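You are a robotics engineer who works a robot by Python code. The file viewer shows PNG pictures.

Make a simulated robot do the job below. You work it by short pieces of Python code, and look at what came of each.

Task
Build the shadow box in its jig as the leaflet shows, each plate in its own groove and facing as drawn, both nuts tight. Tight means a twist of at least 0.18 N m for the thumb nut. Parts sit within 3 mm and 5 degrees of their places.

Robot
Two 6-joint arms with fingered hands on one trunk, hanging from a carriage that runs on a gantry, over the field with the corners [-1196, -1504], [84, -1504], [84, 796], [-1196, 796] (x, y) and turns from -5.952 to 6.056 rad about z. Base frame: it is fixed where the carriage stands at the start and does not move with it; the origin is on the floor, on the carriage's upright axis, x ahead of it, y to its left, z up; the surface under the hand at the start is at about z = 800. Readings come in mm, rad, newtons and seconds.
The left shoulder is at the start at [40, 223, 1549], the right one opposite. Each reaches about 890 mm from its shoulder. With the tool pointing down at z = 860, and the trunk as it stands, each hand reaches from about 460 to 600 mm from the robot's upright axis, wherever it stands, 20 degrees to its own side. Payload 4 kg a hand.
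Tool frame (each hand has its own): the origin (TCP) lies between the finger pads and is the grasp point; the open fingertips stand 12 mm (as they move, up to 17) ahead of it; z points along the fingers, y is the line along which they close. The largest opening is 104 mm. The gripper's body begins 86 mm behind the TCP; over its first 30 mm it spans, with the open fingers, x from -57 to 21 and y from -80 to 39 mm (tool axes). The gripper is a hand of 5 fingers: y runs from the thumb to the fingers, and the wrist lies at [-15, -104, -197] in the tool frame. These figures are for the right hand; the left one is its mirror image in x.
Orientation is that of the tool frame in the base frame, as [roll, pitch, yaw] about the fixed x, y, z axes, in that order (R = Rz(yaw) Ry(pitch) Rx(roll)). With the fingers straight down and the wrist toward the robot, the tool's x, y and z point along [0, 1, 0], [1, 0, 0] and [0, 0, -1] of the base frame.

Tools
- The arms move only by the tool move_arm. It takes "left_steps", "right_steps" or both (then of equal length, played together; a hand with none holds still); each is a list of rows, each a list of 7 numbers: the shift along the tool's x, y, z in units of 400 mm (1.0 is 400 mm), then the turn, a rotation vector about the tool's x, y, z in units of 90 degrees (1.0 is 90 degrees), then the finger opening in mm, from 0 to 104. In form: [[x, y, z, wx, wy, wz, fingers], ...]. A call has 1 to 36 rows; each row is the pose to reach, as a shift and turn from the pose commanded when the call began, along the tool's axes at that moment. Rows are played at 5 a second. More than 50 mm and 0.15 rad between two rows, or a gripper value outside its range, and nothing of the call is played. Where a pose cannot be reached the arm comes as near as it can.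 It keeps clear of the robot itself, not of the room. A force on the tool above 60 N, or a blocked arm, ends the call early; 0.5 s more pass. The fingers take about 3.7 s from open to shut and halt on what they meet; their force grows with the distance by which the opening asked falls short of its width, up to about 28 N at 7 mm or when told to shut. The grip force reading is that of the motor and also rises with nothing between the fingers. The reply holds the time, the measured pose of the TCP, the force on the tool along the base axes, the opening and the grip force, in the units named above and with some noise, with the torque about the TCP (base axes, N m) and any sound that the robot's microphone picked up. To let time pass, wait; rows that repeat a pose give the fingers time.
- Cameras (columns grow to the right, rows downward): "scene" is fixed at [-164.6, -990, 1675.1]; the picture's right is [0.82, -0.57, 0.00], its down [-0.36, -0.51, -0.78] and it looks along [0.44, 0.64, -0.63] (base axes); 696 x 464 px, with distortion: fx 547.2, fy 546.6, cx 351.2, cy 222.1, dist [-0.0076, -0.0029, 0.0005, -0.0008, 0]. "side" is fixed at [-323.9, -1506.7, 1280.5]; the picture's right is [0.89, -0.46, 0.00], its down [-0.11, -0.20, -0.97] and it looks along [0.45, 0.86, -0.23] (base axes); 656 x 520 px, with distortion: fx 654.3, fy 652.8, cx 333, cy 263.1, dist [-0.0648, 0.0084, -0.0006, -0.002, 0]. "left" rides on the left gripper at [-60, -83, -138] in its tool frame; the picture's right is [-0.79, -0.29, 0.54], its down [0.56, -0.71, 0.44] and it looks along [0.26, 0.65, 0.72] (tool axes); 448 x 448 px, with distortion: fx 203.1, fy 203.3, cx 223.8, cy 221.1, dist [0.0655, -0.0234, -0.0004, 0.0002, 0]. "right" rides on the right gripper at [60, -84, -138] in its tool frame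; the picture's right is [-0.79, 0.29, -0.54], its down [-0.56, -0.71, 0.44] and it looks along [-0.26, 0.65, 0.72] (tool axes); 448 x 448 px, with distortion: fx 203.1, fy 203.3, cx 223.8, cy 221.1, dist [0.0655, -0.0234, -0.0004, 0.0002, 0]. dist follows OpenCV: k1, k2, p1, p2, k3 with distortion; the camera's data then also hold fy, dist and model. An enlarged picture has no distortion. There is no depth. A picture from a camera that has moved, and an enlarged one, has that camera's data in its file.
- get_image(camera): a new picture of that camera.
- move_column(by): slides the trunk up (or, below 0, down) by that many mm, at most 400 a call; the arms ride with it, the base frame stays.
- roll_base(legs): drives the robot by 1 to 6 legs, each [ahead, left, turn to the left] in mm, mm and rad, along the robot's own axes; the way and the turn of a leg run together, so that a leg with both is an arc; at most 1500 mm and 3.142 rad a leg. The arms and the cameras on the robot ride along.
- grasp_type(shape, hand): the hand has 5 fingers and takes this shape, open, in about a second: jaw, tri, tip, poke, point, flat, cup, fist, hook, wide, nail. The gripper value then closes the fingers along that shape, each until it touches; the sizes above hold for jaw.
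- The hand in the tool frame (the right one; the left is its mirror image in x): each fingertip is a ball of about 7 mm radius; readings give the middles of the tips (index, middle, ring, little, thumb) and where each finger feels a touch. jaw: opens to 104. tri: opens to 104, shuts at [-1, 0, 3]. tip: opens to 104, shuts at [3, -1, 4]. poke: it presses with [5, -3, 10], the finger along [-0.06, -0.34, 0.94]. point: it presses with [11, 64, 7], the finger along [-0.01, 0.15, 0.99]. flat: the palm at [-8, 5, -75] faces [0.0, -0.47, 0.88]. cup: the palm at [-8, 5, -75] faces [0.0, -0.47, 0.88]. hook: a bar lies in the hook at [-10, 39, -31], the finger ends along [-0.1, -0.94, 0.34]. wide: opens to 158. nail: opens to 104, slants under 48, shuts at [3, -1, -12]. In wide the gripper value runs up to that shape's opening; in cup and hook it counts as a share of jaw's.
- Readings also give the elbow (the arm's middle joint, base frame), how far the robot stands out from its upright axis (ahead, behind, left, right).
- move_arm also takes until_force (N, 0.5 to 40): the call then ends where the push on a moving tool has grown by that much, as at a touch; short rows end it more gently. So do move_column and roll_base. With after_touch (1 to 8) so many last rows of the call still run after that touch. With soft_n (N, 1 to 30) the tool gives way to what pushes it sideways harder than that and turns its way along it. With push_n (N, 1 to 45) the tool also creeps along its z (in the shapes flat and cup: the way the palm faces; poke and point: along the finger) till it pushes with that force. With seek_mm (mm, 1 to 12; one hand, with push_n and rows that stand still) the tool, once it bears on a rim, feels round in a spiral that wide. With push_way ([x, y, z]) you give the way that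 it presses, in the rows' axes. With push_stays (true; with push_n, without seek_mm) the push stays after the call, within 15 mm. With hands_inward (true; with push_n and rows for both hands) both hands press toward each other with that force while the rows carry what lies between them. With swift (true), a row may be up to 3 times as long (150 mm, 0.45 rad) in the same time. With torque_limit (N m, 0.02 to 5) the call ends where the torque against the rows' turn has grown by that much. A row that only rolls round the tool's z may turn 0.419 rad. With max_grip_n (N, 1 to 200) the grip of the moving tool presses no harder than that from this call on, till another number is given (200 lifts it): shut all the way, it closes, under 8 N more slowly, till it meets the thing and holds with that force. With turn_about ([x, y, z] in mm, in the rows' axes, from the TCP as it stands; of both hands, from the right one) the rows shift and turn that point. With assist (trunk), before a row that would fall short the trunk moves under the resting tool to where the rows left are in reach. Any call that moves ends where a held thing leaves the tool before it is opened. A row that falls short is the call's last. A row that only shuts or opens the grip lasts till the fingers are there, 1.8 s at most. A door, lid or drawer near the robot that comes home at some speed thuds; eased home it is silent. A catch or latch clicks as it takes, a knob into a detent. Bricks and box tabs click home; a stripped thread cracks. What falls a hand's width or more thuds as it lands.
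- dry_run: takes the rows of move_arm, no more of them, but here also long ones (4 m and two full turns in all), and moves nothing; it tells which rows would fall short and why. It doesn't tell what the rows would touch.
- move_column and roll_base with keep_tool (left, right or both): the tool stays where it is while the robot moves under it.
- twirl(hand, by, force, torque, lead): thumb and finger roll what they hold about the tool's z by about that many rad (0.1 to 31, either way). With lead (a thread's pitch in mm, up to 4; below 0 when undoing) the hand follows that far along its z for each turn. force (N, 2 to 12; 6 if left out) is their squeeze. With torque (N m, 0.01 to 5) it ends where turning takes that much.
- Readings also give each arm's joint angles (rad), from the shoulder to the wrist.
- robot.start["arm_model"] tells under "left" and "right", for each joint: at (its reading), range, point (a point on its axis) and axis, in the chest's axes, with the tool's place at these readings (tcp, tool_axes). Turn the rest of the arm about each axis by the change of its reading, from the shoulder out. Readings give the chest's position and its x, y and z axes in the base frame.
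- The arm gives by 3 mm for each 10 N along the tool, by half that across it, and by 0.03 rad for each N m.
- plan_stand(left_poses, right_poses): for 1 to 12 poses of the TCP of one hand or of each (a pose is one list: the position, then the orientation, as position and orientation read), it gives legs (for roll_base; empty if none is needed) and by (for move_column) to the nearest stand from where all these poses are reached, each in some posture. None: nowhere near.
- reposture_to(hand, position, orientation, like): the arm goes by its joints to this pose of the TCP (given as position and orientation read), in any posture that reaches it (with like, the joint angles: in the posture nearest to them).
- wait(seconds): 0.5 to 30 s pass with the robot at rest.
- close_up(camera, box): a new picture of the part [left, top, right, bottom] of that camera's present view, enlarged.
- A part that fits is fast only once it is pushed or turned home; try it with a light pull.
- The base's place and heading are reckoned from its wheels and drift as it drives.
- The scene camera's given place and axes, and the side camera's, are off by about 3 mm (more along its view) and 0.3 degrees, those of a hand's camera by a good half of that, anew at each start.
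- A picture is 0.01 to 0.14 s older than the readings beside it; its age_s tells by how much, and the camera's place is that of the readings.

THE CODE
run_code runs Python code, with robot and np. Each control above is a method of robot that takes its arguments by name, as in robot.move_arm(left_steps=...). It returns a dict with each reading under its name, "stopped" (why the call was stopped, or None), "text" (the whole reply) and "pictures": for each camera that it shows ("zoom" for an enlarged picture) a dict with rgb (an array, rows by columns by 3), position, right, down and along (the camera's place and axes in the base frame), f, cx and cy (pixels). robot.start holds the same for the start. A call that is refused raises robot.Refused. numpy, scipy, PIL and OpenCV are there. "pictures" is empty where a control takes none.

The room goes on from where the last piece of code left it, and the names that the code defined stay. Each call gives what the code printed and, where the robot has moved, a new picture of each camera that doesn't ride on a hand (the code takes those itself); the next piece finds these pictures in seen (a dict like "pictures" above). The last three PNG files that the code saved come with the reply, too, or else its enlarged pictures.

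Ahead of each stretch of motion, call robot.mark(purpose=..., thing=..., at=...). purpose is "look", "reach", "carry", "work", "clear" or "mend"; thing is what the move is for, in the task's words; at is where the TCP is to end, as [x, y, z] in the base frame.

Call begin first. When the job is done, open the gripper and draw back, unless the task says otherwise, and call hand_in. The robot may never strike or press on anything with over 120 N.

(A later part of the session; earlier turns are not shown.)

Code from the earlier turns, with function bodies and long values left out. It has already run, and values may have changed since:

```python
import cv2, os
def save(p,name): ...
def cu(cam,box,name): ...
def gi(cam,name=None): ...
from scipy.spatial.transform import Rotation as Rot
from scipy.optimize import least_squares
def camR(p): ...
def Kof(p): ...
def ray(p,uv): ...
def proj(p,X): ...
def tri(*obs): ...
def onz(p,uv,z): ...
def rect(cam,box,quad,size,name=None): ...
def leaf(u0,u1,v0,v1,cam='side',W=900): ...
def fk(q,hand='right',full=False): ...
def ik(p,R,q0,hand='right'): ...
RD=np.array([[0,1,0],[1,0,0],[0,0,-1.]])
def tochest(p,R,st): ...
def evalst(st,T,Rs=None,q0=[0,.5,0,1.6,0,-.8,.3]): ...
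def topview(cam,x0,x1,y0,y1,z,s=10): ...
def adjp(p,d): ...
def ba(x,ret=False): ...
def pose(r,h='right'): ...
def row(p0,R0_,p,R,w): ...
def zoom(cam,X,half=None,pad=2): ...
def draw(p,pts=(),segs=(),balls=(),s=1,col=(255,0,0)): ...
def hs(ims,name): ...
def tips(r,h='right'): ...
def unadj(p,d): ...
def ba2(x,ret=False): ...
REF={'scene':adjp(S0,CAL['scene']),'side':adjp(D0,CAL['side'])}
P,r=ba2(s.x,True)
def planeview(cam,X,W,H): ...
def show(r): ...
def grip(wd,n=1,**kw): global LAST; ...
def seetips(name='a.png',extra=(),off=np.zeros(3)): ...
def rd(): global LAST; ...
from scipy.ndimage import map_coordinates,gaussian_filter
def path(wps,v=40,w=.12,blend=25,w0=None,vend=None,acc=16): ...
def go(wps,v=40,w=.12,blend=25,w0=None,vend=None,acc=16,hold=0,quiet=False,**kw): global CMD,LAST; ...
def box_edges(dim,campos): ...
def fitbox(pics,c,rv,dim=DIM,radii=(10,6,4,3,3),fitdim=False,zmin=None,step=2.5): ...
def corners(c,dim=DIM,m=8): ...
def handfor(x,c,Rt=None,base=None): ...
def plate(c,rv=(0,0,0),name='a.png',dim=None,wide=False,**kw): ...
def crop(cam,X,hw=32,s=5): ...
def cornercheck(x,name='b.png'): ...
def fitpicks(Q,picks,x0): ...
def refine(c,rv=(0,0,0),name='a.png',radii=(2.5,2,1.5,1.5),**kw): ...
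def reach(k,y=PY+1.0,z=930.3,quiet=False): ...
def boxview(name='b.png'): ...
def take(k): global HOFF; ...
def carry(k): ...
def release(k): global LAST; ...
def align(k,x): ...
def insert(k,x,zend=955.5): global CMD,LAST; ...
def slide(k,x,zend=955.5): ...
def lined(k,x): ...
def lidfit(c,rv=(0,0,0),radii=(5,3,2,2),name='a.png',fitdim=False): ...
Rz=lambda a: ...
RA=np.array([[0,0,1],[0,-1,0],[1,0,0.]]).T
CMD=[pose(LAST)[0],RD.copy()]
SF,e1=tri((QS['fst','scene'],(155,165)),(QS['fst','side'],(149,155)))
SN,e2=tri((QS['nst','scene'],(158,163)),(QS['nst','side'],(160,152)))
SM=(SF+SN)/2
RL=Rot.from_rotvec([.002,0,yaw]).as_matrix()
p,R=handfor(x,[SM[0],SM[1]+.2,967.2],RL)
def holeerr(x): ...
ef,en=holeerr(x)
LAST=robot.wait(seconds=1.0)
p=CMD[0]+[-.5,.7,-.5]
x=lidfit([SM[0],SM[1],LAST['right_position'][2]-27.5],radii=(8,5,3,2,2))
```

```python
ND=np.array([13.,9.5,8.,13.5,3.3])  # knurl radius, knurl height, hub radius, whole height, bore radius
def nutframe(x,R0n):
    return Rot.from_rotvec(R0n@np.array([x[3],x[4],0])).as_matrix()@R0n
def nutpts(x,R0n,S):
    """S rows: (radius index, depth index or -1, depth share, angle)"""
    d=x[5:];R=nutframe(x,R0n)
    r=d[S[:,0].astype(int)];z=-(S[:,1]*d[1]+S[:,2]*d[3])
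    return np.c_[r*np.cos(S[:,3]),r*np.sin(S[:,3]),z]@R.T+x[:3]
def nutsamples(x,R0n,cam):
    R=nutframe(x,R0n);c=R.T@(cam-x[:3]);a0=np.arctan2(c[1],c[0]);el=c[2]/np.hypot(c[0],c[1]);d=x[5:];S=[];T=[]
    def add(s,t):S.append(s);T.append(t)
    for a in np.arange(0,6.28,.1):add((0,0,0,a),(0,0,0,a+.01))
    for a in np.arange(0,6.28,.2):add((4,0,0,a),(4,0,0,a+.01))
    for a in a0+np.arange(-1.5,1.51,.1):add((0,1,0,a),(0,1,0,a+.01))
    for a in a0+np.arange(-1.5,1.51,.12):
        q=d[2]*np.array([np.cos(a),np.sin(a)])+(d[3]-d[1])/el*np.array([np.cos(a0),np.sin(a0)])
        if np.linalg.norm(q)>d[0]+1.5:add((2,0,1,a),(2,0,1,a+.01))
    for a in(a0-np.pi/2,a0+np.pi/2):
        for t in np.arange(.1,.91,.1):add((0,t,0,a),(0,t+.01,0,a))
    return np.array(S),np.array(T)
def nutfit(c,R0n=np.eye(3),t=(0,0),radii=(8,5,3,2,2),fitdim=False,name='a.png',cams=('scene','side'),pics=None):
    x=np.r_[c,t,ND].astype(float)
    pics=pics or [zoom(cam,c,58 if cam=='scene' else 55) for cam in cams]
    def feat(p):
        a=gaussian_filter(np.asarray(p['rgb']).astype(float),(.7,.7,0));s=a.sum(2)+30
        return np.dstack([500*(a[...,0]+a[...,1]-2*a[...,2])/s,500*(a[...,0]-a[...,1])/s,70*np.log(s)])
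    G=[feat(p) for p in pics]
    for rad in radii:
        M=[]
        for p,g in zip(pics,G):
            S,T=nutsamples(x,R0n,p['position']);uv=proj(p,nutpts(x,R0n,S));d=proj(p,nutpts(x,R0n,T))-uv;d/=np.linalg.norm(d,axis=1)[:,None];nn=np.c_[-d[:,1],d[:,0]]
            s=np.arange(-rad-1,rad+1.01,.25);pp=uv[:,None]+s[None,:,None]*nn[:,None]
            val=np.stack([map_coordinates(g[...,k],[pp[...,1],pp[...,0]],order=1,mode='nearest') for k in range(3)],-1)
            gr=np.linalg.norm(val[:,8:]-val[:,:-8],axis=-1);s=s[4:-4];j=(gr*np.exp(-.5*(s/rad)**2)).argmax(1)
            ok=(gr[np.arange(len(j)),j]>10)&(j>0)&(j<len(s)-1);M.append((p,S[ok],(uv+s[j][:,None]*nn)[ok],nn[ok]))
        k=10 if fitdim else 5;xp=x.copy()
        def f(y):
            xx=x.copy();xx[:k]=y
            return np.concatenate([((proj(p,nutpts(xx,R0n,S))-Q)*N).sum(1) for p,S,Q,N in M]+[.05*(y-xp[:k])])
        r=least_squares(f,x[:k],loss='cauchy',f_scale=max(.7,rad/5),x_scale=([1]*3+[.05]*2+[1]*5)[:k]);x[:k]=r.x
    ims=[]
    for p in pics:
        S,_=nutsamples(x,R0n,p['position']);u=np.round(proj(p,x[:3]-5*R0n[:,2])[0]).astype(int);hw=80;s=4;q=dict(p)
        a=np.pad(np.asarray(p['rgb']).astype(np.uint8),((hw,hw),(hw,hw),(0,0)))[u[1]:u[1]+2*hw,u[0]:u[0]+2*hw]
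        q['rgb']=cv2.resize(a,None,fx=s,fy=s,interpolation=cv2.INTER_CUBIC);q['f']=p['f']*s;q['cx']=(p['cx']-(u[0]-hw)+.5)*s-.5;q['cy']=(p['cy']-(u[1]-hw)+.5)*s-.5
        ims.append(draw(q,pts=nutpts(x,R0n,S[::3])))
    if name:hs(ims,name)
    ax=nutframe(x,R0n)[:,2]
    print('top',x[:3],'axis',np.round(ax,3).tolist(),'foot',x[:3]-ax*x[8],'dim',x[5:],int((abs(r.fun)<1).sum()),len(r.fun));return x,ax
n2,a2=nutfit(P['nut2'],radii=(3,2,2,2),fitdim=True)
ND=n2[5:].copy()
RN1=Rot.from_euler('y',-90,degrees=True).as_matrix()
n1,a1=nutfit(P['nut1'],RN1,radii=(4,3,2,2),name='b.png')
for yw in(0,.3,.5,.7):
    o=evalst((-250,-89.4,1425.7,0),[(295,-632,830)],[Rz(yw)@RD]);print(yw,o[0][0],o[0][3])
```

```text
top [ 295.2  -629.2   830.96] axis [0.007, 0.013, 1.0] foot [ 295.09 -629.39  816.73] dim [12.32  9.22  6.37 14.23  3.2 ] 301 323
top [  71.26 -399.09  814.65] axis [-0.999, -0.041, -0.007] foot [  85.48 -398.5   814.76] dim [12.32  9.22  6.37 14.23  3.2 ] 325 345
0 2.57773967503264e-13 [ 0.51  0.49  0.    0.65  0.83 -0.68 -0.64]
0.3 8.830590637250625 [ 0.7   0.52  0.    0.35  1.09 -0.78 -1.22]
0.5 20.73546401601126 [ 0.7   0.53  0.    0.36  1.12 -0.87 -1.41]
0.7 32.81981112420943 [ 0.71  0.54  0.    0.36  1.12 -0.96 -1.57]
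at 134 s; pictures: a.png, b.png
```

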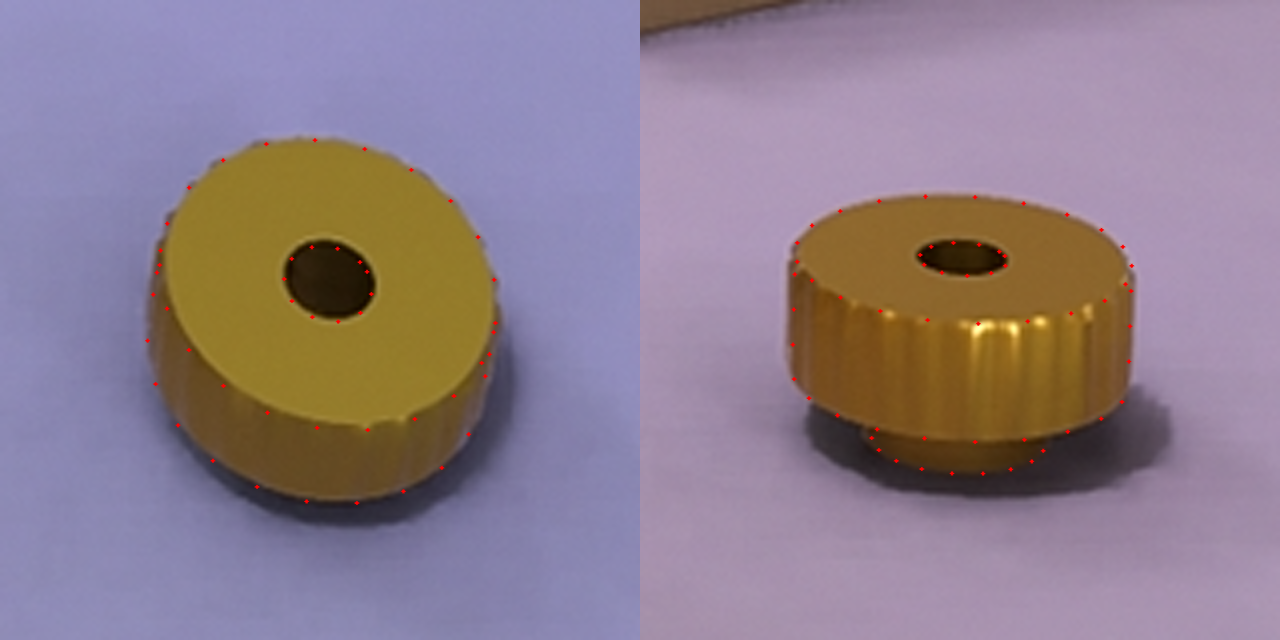

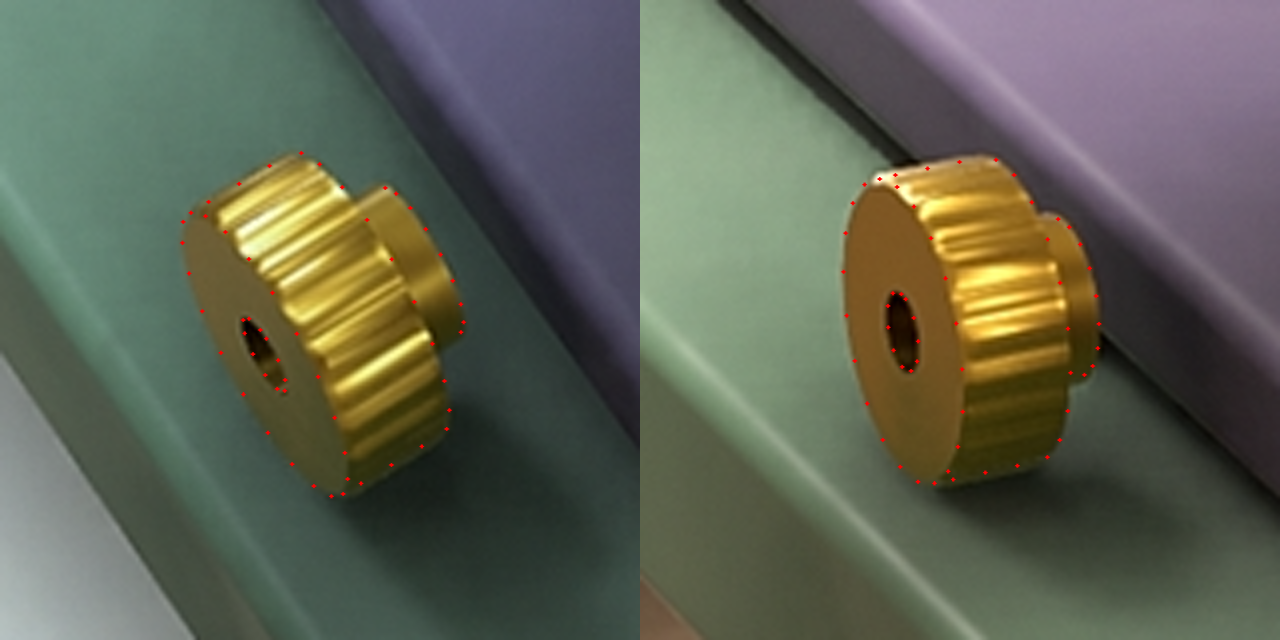

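```python
pl,Rl=pose(LAST,'left');print(pl)
cl=pl+Rl@np.array([-60,-83,-138])
pr,Rr=pose(LAST);cr=pr+Rr@np.array([60,-84,-138])
hs([draw(zoom('scene',cl,70),pts=[cl,pl]),draw(zoom('side',cr,90),pts=[cr,pr,pr+Rr@np.array([-15,-104,-197])])],'a.png')
```

```text
[343.1 334.7 954.9]
at 134 s; pictures: a.png
```

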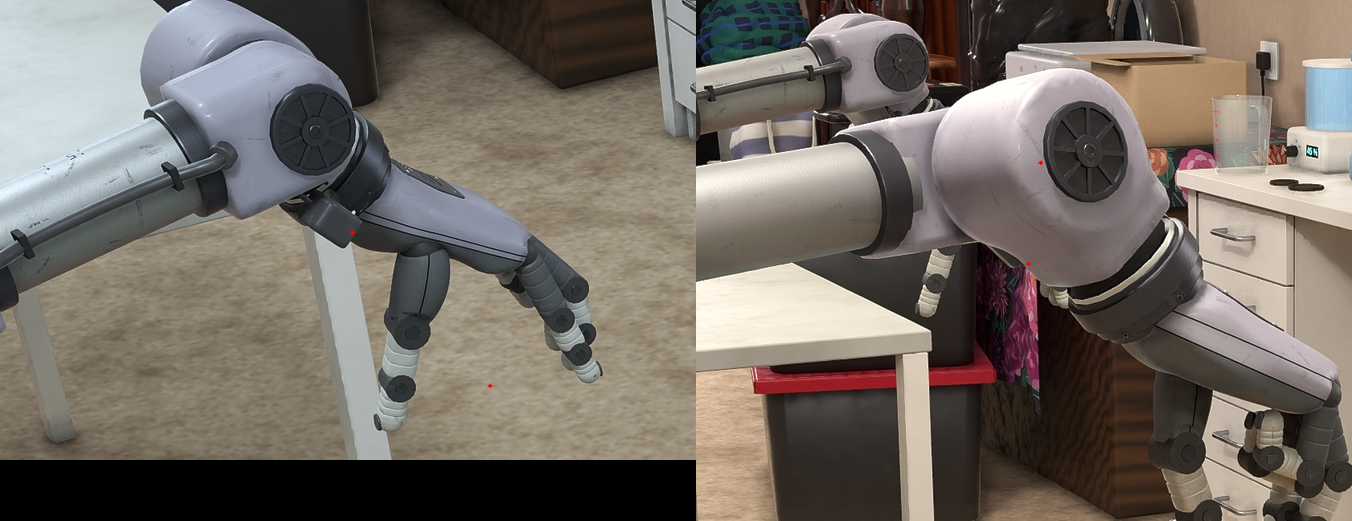

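```python
for z in(1385,1365,1345):
    st=(-250,-89.4,z,0)
    o=evalst(st,[(297,-632,830),(297,-632,1010),(169,-589,1010),(169,-589,964),(168,-415,1010),(168,-415,964),(168,-415,1010)],[Rz(.6)@RD,Rz(.6)@RD,RD,RD,RD,RD,Rz(-.7)@RD])
    print(z)
    for a in o:print('  ',round(a[0]),a[3])
    print('   rim',ik(*tochest((73,-398,814),RA,st),[-.4,-.1,0,1.3,.8,.9,.9]))
```

```text
1385
   11 [ 0.76  0.57  0.    0.36  1.1  -1.02 -1.45]
   0 [ 0.5   0.78  0.    1.22  1.16 -1.37 -0.84]
   13 [-0.58  1.42  0.    1.99  0.67 -0.6   0.82]
   0 [-0.44  1.13  0.    1.94  0.7  -0.71  0.52]
   0 [-0.12  0.35  0.    2.29  0.25 -1.49  0.23]
   0 [-0.17  0.3   0.    2.19  0.21 -1.35  0.17]
   0 [-0.   -0.05  0.    2.16 -0.45 -1.62  0.54]
   rim (array([-0.39, -0.13,  0.  ,  1.26,  0.76,  0.94,  0.92]), np.float64(2.6226995145050844e-12), np.float64(0.27565085565692243))
1365
   4 [ 0.79  0.58  0.    0.36  1.09 -1.08 -1.44]
   0 [ 0.51  0.8   0.    1.26  1.18 -1.4  -0.8 ]
   22 [-0.51  1.42  0.    2.02  0.76 -0.7   0.76]
   0 [-0.59  1.34  0.    1.97  0.64 -0.57  0.76]
   0 [-0.09  0.38  0.    2.33  0.28 -1.55  0.26]
   0 [-0.15  0.32  0.    2.23  0.23 -1.41  0.2 ]
   0 [ 0.04 -0.06  0.    2.2  -0.45 -1.69  0.51]
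   rim (array([-0.45, -0.13,  0.  ,  1.39,  0.8 ,  0.88,  0.85]), np.float64(1.9859352350833373e-13), np.float64(0.2691448469247182))
1345
   0 [ 0.68  0.6   0.    0.6   1.09 -1.15 -1.29]
   0 [ 0.52  0.82  0.    1.29  1.19 -1.43 -0.77]
   29 [-0.43  1.42  0.    2.04  0.83 -0.8   0.71]
   10 [-0.6   1.42  0.    1.98  0.65 -0.57  0.84]
   0 [-0.06  0.41  0.    2.37  0.31 -1.62  0.29]
   0 [-0.13  0.35  0.    2.28  0.25 -1.47  0.22]
   0 [ 0.08 -0.06  0.    2.23 -0.46 -1.75  0.48]
   rim (array([-0.49, -0.14,  0.  ,  1.51,  0.83,  0.83,  0.79]), np.float64(2.0541480728637173e-11), np.float64(0.26250430383362866))
at 134 s; pictures: none, as the robot has not moved
```

```python
print('table corners',onz(REF['scene'],(183,258),802),onz(REF['scene'],(388,177),802))
gi('left','c.png')
robot.mark(purpose='clear',thing='lid',at=[168,-497,1015])
LAST=robot.move_arm(right_steps=[[0,0,0,0,0,0,36]]);show(LAST)
p=CMD[0]
go([([p[0],p[1],1004],CMD[1],42),([215,-540,1015],Rz(.2)@RD,56)],w0=36,blend=14,vend=12)
robot.mark(purpose='reach',thing='thumb nut on the mat',at=[297,-631,831])
LAST=robot.grasp_type(shape='tip',hand='right');show(LAST)
RN=Rz(.6)@RD
g2=n2[:3]-RN@np.array([3,-.6,0])+[.3,.5,0]
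go([([g2[0],g2[1],1012],RN,60),([g2[0],g2[1],958],RN,40)],w0=104,blend=25,vend=10)
LAST=robot.move_column(by=-100);show(LAST);CMD[0]=CMD[0]-[0,0,100]
A,B=seetips(extra=[n2[:3]])
x=lidfit([SM[0],SM[1],944.7],radii=(4,3,2,2),name='b.png')
```

```text
table corners [ 61.95  29.4  802.  ] [671.27  22.01 802.  ]
t 135.5 stop None p [167.6, -496.4, 972.6] o [3.119, -0.019, 1.569] F [0.7, -0.5, -0.2] M [-0.03, 0.02, 0.03] w 38.4 g 0.0
    right_mean force: [0.23, -0.24, 0.16]
    right_fingertips: [[7.6, 26.4, 3.7], [-10.4, 26.0, 3.7], [-26.0, -7.2, -55.4], [-42.5, -9.7, -62.8], [-0.4, -26.8, 3.0]]
    right_joint angles: [-0.298, 0.66, 0.0, 2.032, 0.438, -0.998, 0.337]
    right joints allow a turn about the tool's z of: [1.92, -1.92]
    robot x, y, heading: [-247.9, -94.5, 0.001]
    chest position: [-249.8, -89.4, 1425.7]
t 136.9 stop None p [215.9, -540.5, 1015.6] o [-3.14, -0.002, 1.772] F [-0.5, -0.7, 0.8] M [-0.01, -0.01, -0.03] w 53.5 g 0.1
    right_fingertips: [[8.7, 34.6, 3.5], [-10.4, 34.4, 3.5], [-26.0, -7.2, -55.4], [-42.4, -9.3, -62.3], [0.6, -34.6, 3.3]]
    right_joint angles: [-0.112, 0.848, 0.0, 1.906, 0.815, -1.038, 0.058]
    right joints allow a turn about the tool's z of: [2.094, -1.571]
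    robot x, y, heading: [-247.9, -94.5, 0.001]
    chest position: [-249.7, -89.4, 1425.7]
    err [ 0.9 -0.5  0.6]
t 137.8 stop None p [215.6, -540.2, 1015.3] o [-3.139, -0.002, 1.769] F [-0.1, 0.2, 0.0] M [0.0, -0.02, 0.0] w 95.7 g 0.0
    right_fingertips: [[11.2, 56.5, 3.2], [-9.9, -4.0, -42.5], [-26.0, -7.2, -55.4], [-42.4, -9.3, -62.3], [-0.8, -59.7, 2.2]]
    right_joint angles: [-0.113, 0.846, 0.0, 1.906, 0.812, -1.037, 0.061]
    robot x, y, heading: [-247.9, -94.5, 0.001]
    chest position: [-249.8, -89.4, 1425.7]
t 139.8 stop None p [298.8, -631.0, 957.8] o [3.139, 0.003, 2.171] F [-0.7, 0.9, 0.0] M [-0.02, -0.01, -0.02] w 42.5 g 0.0
    right_fingertips: [[8.1, 25.8, 4.2], [-10.2, -3.9, -47.9], [-25.9, -6.7, -55.3], [-42.0, -9.4, -61.7], [0.0, -29.2, 2.7]]
    right_joint angles: [0.541, 0.665, 0.0, 0.934, 1.112, -1.234, -1.068]
    right joints allow a turn about the tool's z of: [2.618, -0.175]
    robot x, y, heading: [-247.9, -94.5, 0.001]
    chest position: [-249.8, -89.4, 1425.7]
    err [ 1.11 -0.16 -0.2 ]
t 141.6 stop None p [297.9, -633.3, 859.0] o [3.141, 0.003, 2.17] F [-0.2, 0.1, -0.6] M [0.02, 0.04, -0.01] w 41.1 g 0.0
    right_fingertips: [[8.1, 25.8, 4.2], [-11.0, -4.5, -46.6], [-25.9, -6.7, -55.3], [-42.0, -9.4, -61.7], [0.4, -28.2, 3.4]]
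    right_joint angles: [0.541, 0.665, 0.0, 0.935, 1.112, -1.234, -1.066]
    robot x, y, heading: [-247.9, -94.5, 0.001]
    chest position: [-248.4, -89.9, 1327.1]
[ 168.36 -498.79  945.32] [ 0.19 -0.04  0.58] [ 95.56 189.48   8.52] (533, 595)
at 142 s; pictures: scene, side, c.png, a.png, b.png
```

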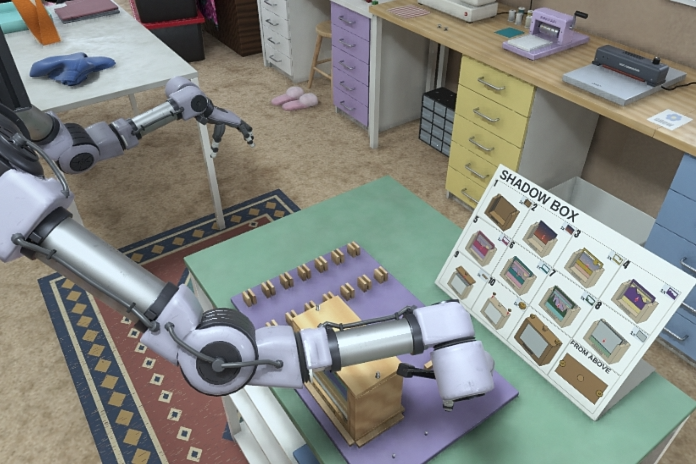

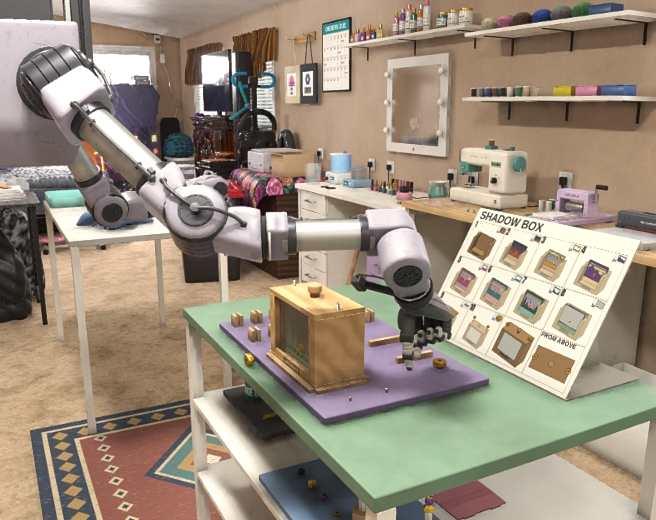

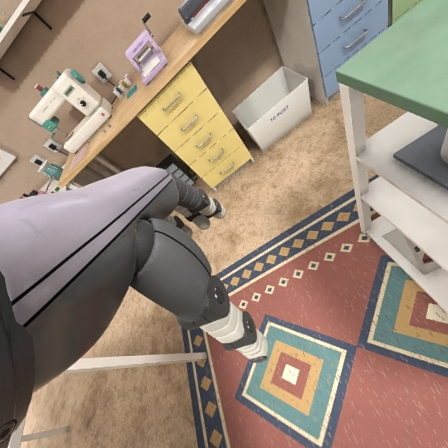

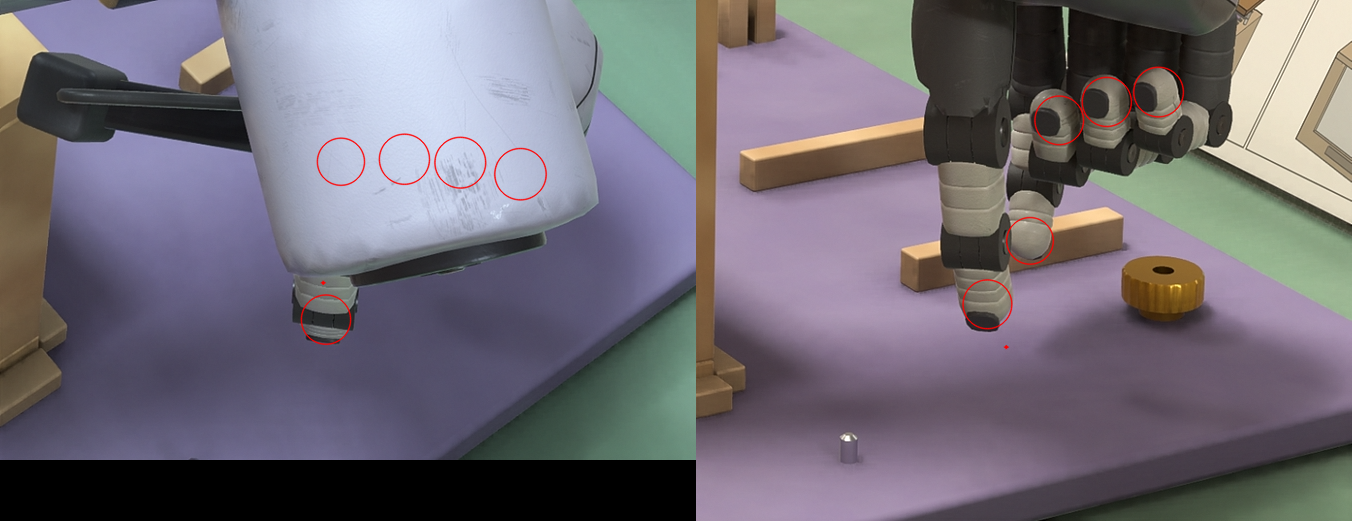

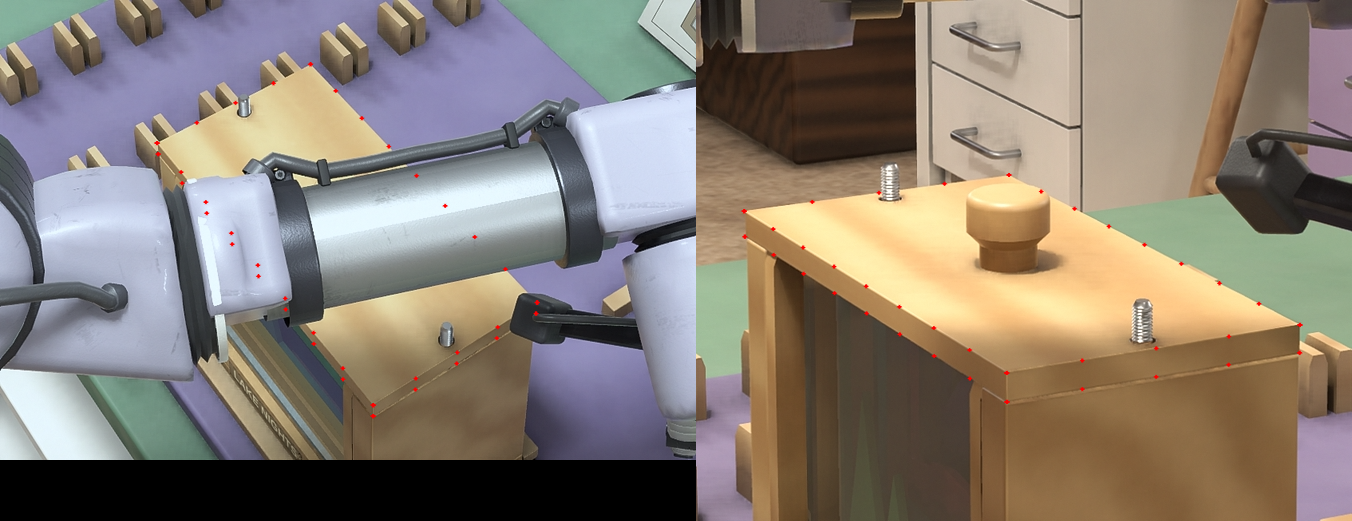

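```python
c=onz(B,(1163-696,270.5),831.0);print(c)
zh=zoom('right',c,45);H=gi('right','c.png')
hs([draw(zh,pts=[c],s=2)],'b.png')
n2b,_=nutfit(c,cams=('side',),radii=(3,2,2))
n1b,_=nutfit(n1[:3],RN1,radii=(4,3,2,2),cams=('side',),name=None)
```

```text
[ 372.19 -602.3   831.  ]
top [ 372.9 -601.6  830.7] axis [0.013, 0.013, 1.0] foot [ 372.71 -601.79  816.46] dim [12.32  9.22  6.37 14.23  3.2 ] 164 172
top [  68.76 -406.24  817.55] axis [-0.999, -0.033, -0.016] foot [  82.99 -405.77  817.78] dim [12.32  9.22  6.37 14.23  3.2 ] 167 175
at 142 s; pictures: c.png, b.png, a.png
```

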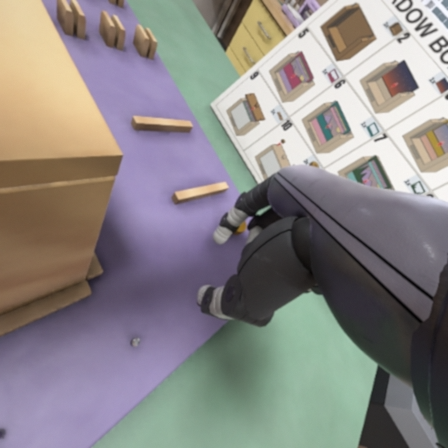

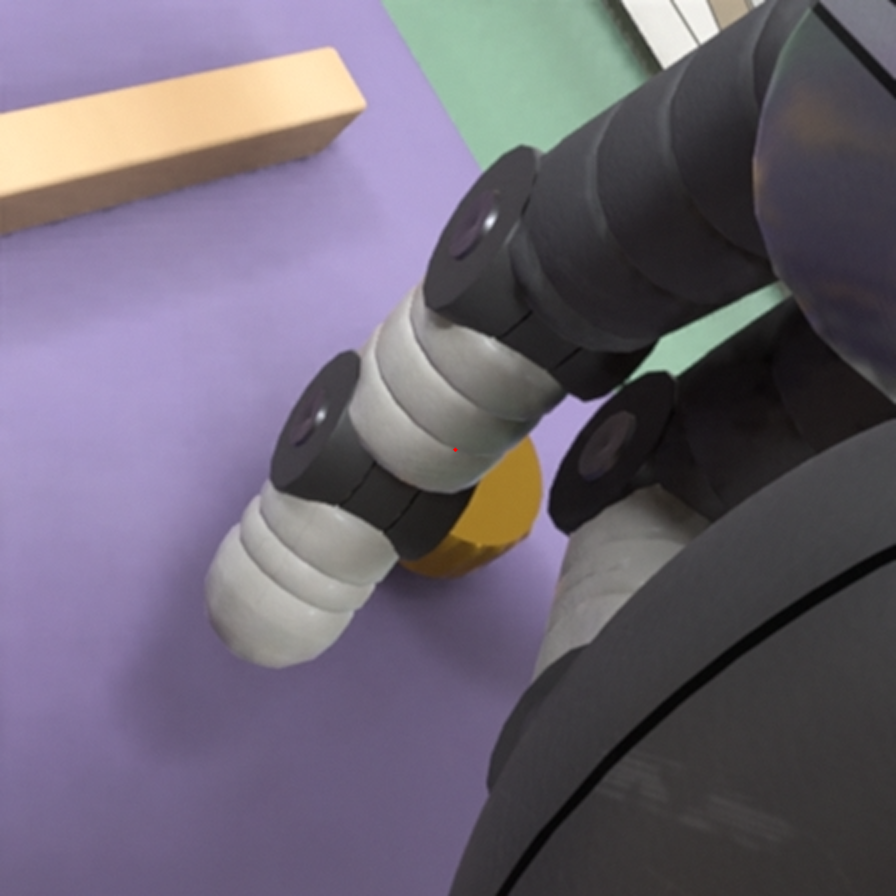

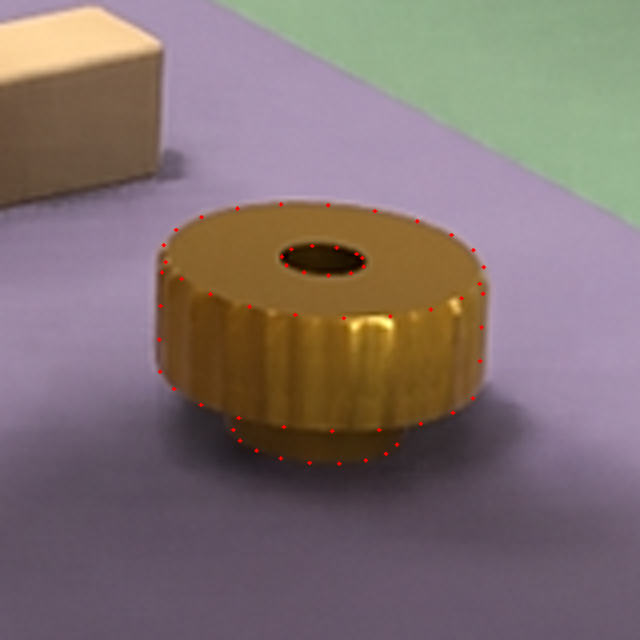

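```python
st=(-249,-89.9,1327,0)
def segdist(a,b,p):
    t=np.clip((p-a)@(b-a)/((b-a)@(b-a)),0,1);return np.linalg.norm(a+t*(b-a)-p)
BOXP=np.array([[x,y,954] for x in np.linspace(120,217,6) for y in np.linspace(-594,-404,10)]+[[168,-499,978],list(SN),list(SF)])
for yw in(.3,.15,0,-.2):
    R=Rz(yw)@RD;g=c-R@np.array([3,-.6,0])
    q,e,m=ik(*tochest(g,R,st),LAST['right_joint angles']);pts=fk(q,full=True)[2]+st[:3]
    print(yw,round(e,1),q,'elbow',pts[3],'fore',pts[4],'wrist',pts[5],'clear',min(segdist(pts[4],pts[5],b) for b in BOXP))
    print(robot.dry_run(right_steps=[row(*CMD,g+[0,0,25],R,40),row(*CMD,g,R,40)])['text'].split('\n')[0])
```

```text
0.3 0.0 [ 0.85  0.48  0.    0.46  0.84 -0.93 -0.95] elbow [  40.66 -470.5  1147.69] fore [ 119.6  -517.28 1100.11] wrist [ 278.31 -650.26 1028.17] clear 97.4161200094045
every row is in reach
0.15 0.0 [ 0.7   0.47  0.    0.7   0.73 -0.92 -0.65] elbow [  12.5  -467.22 1111.49] fore [  98.39 -509.85 1072.9 ] wrist [ 272.21 -635.69 1028.18] clear 86.23739911770117
every row is in reach
0 0.0 [ 0.63  0.45  0.    0.81  0.59 -0.89 -0.39] elbow [  -1.21 -461.19 1094.29] fore [  87.65 -500.06 1058.56] wrist [ 268.36 -620.36 1028.19] clear 80.14909820132009
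every row is in reach
-0.2 0.0 [ 0.58  0.41  0.    0.88  0.39 -0.86 -0.08] elbow [ -10.39 -450.6  1080.19] fore [  80.48 -485.22 1045.16] wrist [ 266.85 -599.36 1028.2 ] clear 69.49002476748069
every row is in reach
at 142 s; pictures: scene, side
```

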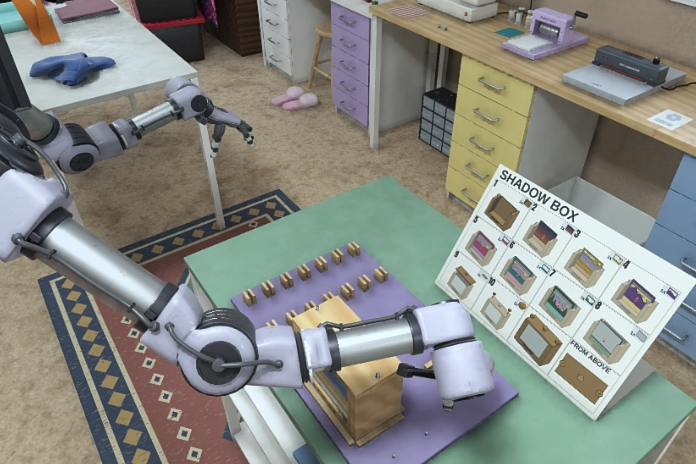

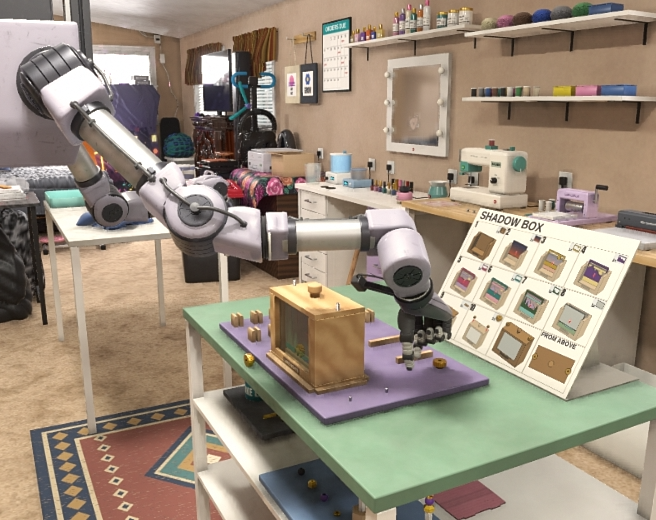

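```python
RN=Rz(.08)@RD;PC=np.array([3.5,-.7,0])
g2=c-RN@PC+[.3,.5,0]
robot.mark(purpose='reach',thing='thumb nut on the mat',at=[float(v) for v in g2])
CMD[0]=CMD[0]+[.4,-1.2,.4]
go([([g2[0],g2[1],856],RN,40),([g2[0],g2[1],848],RN,38)],w0=40,v=30,blend=8,vend=6)
n2,a2=nutfit(c,radii=(5,3,2,2),name='b.png')
A,B=seetips(extra=[n2[:3]])
zh=zoom('right',c,50);hs([draw(zh,pts=[n2[:3]],balls=[(t,7) for t in tips(LAST)[[0,4]]],s=2)],'c.png')
```

```text
t 143.4 stop None p [372.4, -604.3, 847.7] o [3.14, 0.003, 1.648] F [-0.4, -0.4, -1.2] M [-0.03, 0.01, 0.03] w 37.8 g 0.0
    right_fingertips: [[8.4, 25.1, 3.7], [-11.0, -4.5, -46.6], [-25.9, -6.7, -55.3], [-41.4, -8.4, -61.6], [-1.0, -25.4, 2.9]]
    right_joint angles: [0.63, 0.471, 0.0, 0.862, 0.648, -0.953, -0.464]
    right joints allow a turn about the tool's z of: [1.571, -0.175]
    robot x, y, heading: [-247.9, -94.5, 0.001]
    chest position: [-248.7, -89.8, 1327.1]
    err [-1.07  0.94 -0.3 ]
top [ 372.73 -601.99  830.9 ] axis [0.019, 0.003, 1.0] foot [ 372.47 -602.04  816.66] dim [12.32  9.22  6.37 14.23  3.2 ] 269 289
at 143 s; pictures: scene, side, b.png, a.png, c.png
```

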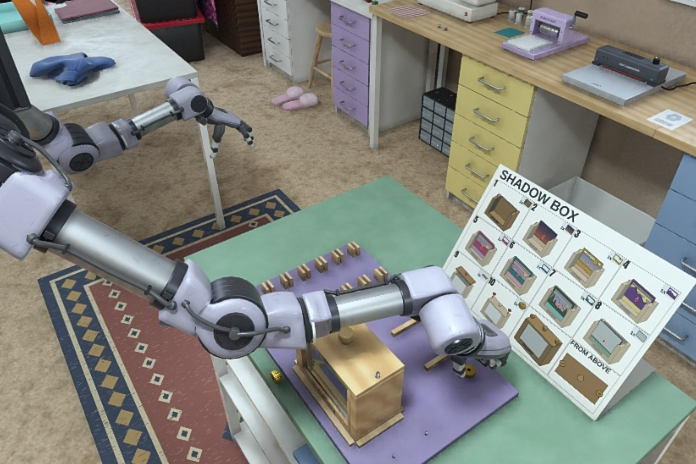

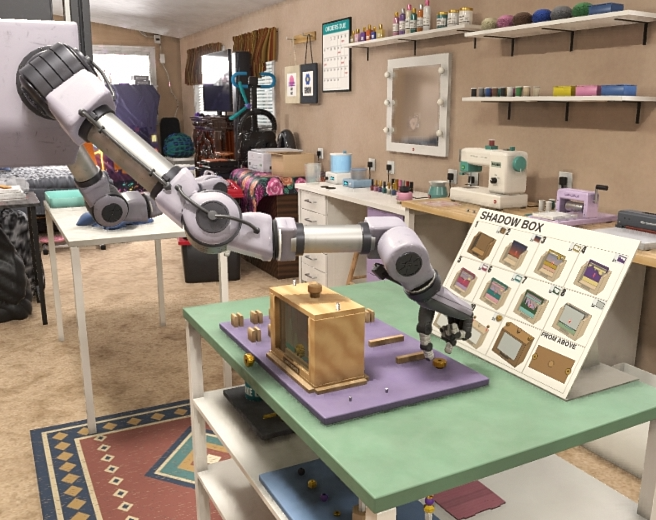

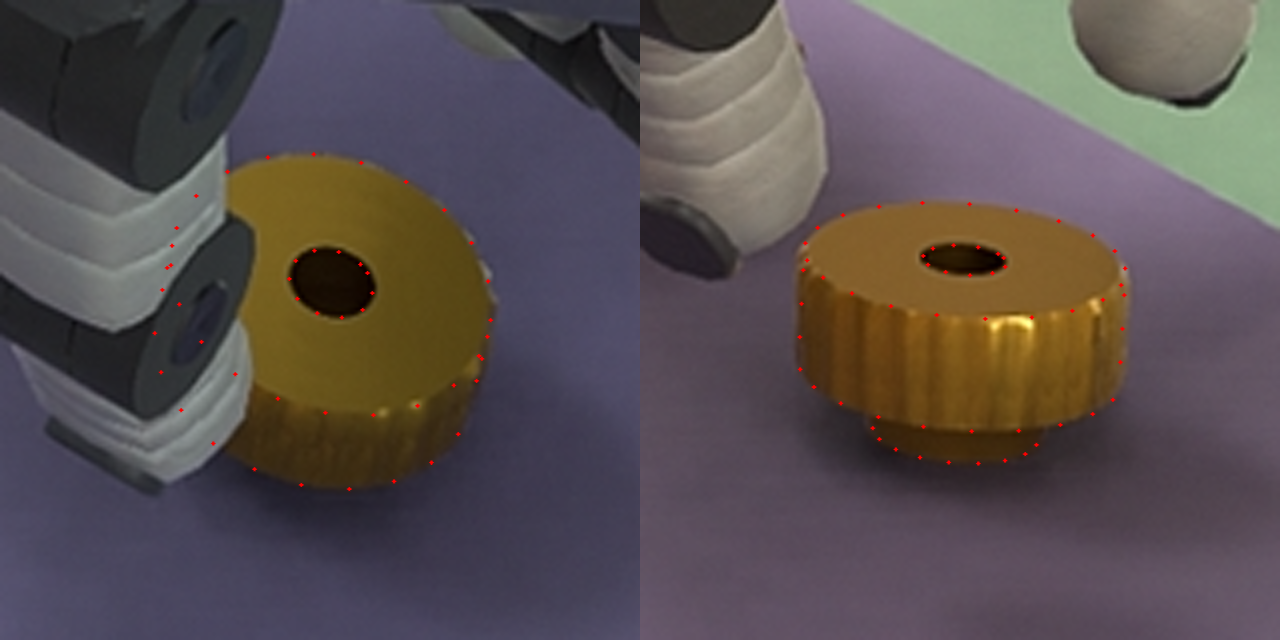

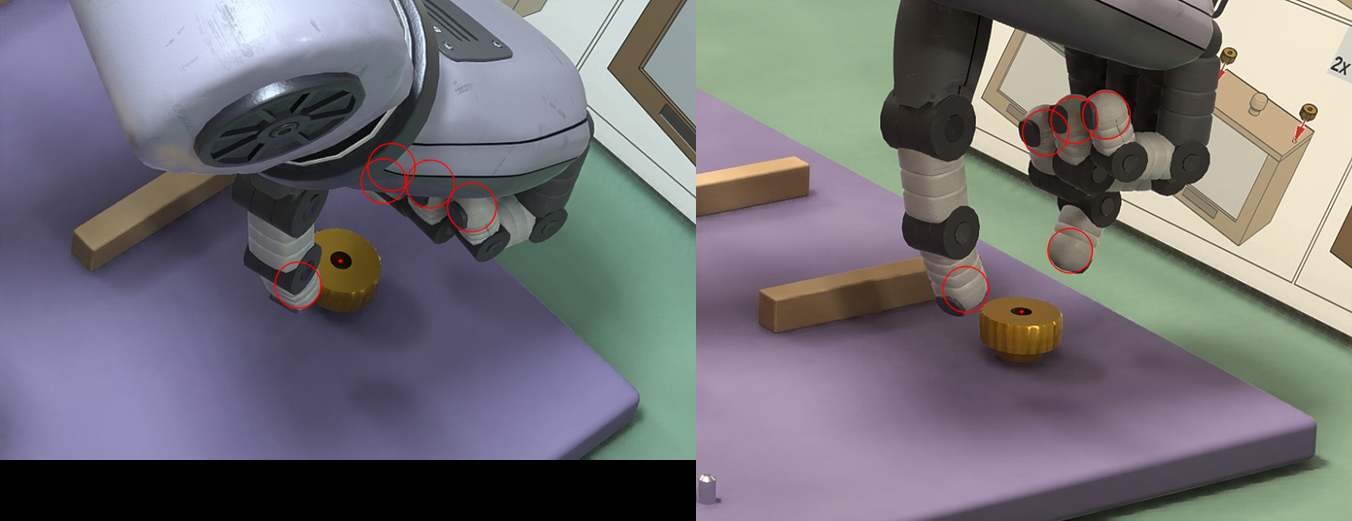

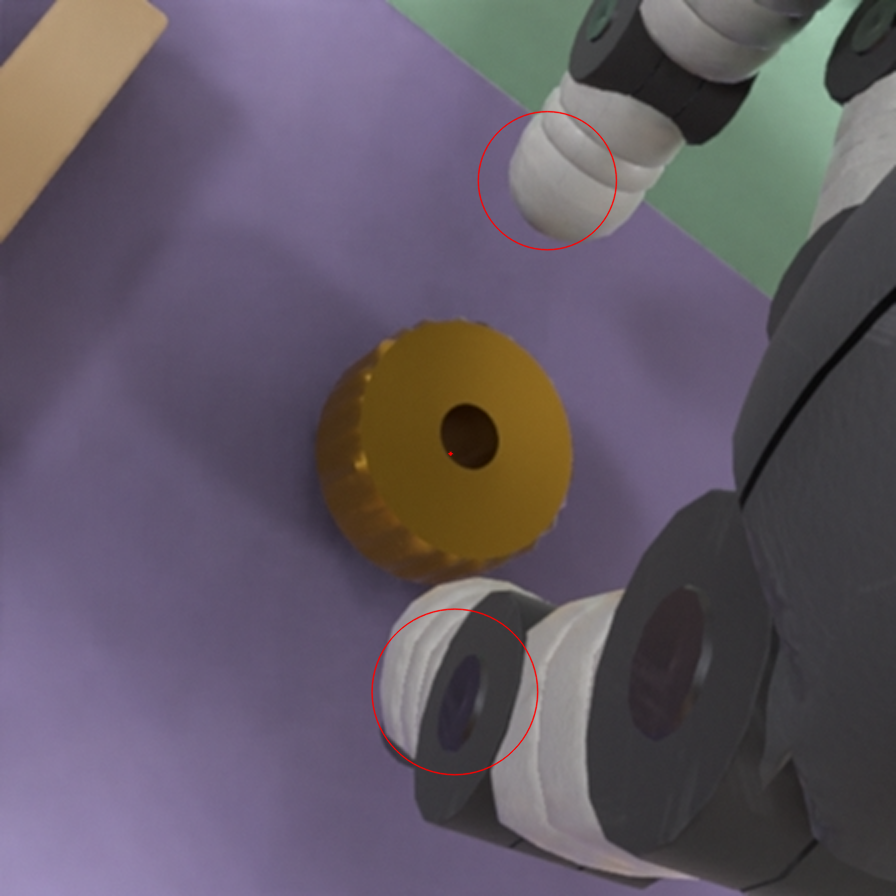

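```python
p=CMD[0].copy();p[0]+=.6;p[2]=830.6
go([(p,RN,34)],w0=38,v=5,acc=5,vend=2.5,until_force=3)
grip(0,1,max_grip_n=10)
n,a=nutfit(n2[:3],radii=(8,5,3,2,2),name='b.png')
```

```text
t 144.5 stop None p [374.6, -605.2, 830.7] o [3.14, 0.003, 1.648] F [-0.3, 0.3, 0.4] M [-0.01, -0.05, -0.01] w 34.5 g 0.0
    right_fingertips: [[8.3, 22.6, 3.9], [-11.0, -4.5, -46.6], [-25.9, -6.7, -55.3], [-42.0, -9.0, -61.0], [0.1, -24.4, 2.9]]
    right_joint angles: [0.663, 0.456, 0.0, 0.757, 0.663, -0.895, -0.524]
    right joints allow a turn about the tool's z of: [1.396, -0.175]
    robot x, y, heading: [-247.9, -94.5, 0.001]
    chest position: [-248.5, -89.9, 1327.1]
    err [0.53 0.04 0.1 ]
t 146.0 stop None p [374.4, -605.1, 830.5] o [3.14, 0.003, 1.648] F [-0.7, 0.5, 0.4] M [-0.03, -0.01, 0.03] w 20.9 g 9.9
    right_mean force: [-0.42, 0.19, 0.04]
    right_fingertips: [[7.2, 14.5, 3.8], [-10.3, -2.8, -52.6], [-26.0, -6.3, -59.6], [-41.6, -8.7, -66.7], [-1.8, -18.1, 1.9]]
    right_touch: [[6.4, 10.6, 4.1], -, -, -, [-1.1, -13.2, 1.4]]
    right_joint angles: [0.663, 0.456, 0.0, 0.757, 0.661, -0.895, -0.524]
    right joints allow a turn about the tool's z of: [1.396, -0.175]
    robot x, y, heading: [-247.9, -94.5, 0.001]
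    chest position: [-248.6, -89.8, 1327.1]
top [ 372.09 -602.72  830.95] axis [0.044, 0.018, 0.999] foot [ 371.47 -602.97  816.73] dim [12.32  9.22  6.37 14.23  3.2 ] 225 244
at 146 s; pictures: scene, side, b.png
```

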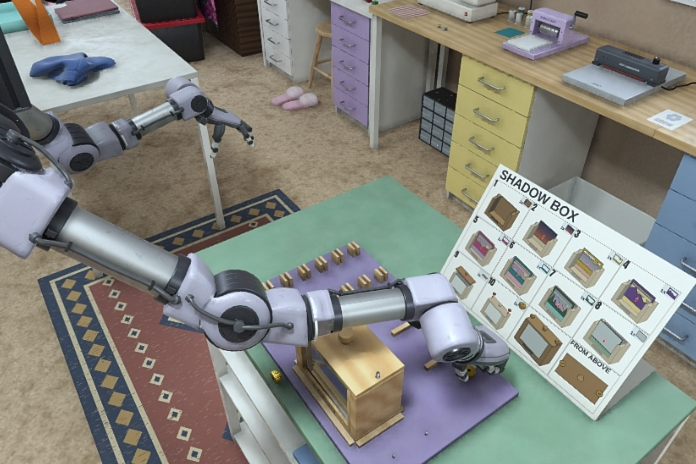

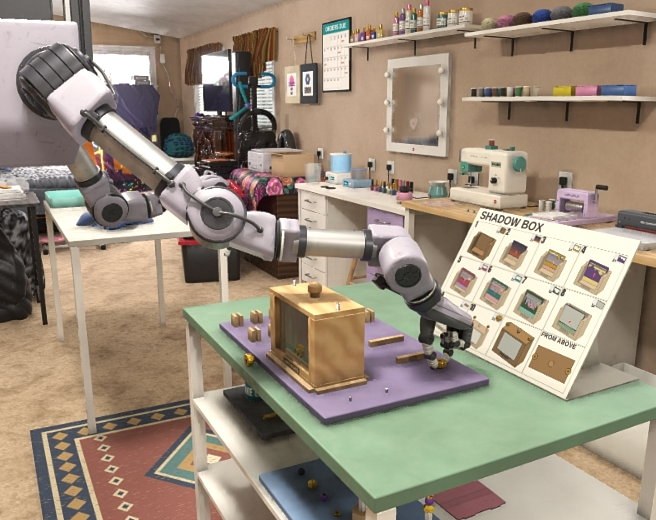

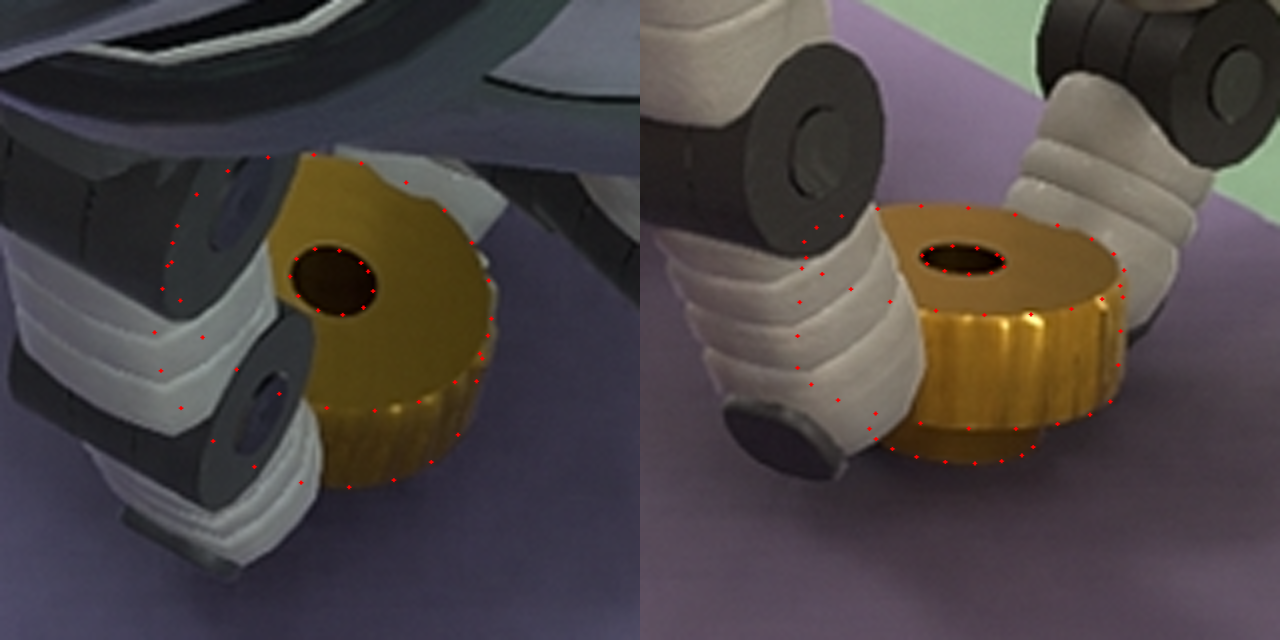

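```python
NOFF=CMD[1].T@(n[:3]-CMD[0]);print(NOFF)
RS=Rz(-.15)@RD
pt=np.r_[SN[:2],986.5]-RS@NOFF
robot.mark(purpose='carry',thing='thumb nut',at=[float(pt[0]),float(pt[1]),978])
LAST=robot.move_column(by=100);show(LAST);CMD[0]=.5*(CMD[0]+[0,0,100])+.5*pose(LAST)[0]
assert LAST['right_width']>15
p=CMD[0]
go([([p[0]-25,p[1],998],RN,0),([pt[0],pt[1],998],RS,0),(pt,RS,0)],blend=30,vend=5,acc=14,v=36)
n,a=nutfit(CMD[0]+RS@NOFF,radii=(10,6,4,3,2,2),name='b.png')
```

```text
[ 2.67 -1.77 -0.35]
t 147.8 stop None p [373.7, -605.1, 929.7] o [3.14, 0.003, 1.648] F [-0.1, 0.1, -0.8] M [-0.03, 0.0, 0.01] w 21.0 g 9.6
    right_fingertips: [[7.2, 14.5, 3.8], [-10.1, -1.9, -58.1], [-26.5, -4.2, -65.7], [-42.6, -7.6, -70.1], [0.7, -18.8, 2.9]]
    right_touch: [[6.8, 10.9, 4.7], -, -, -, [2.4, -12.8, 3.2]]
    right_joint angles: [0.667, 0.456, 0.0, 0.752, 0.661, -0.892, -0.527]
    robot x, y, heading: [-247.9, -94.5, 0.001]
    chest position: [-250.1, -91.0, 1425.6]
t 150.3 stop None p [169.8, -587.9, 985.6] o [3.139, 0.0, 1.42] F [0.2, 1.0, -0.5] M [0.03, -0.01, -0.01] w 20.9 g 10.4
    right_fingertips: [[7.2, 14.5, 3.8], [-10.1, -1.9, -58.1], [-26.5, -4.2, -65.7], [-42.6, -7.6, -70.1], [-0.4, -17.7, 2.6]]
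    right_touch: [[6.3, 11.0, 3.4], -, -, -, [1.1, -13.4, 3.5]]
    right_joint angles: [-0.368, 0.953, 0.0, 1.913, 0.532, -0.84, 0.588]
    right joints allow a turn about the tool's z of: [1.92, -1.92]
    robot x, y, heading: [-247.9, -94.5, 0.001]
    chest position: [-249.9, -90.9, 1425.6]
    err [-0.18  1.17 -0.55]
top [ 169.52 -585.14  986.85] axis [0.025, 0.009, 1.0] foot [ 169.16 -585.26  972.62] dim [12.32  9.22  6.37 14.23  3.2 ] 226 250
at 150 s; pictures: scene, side, b.png
```

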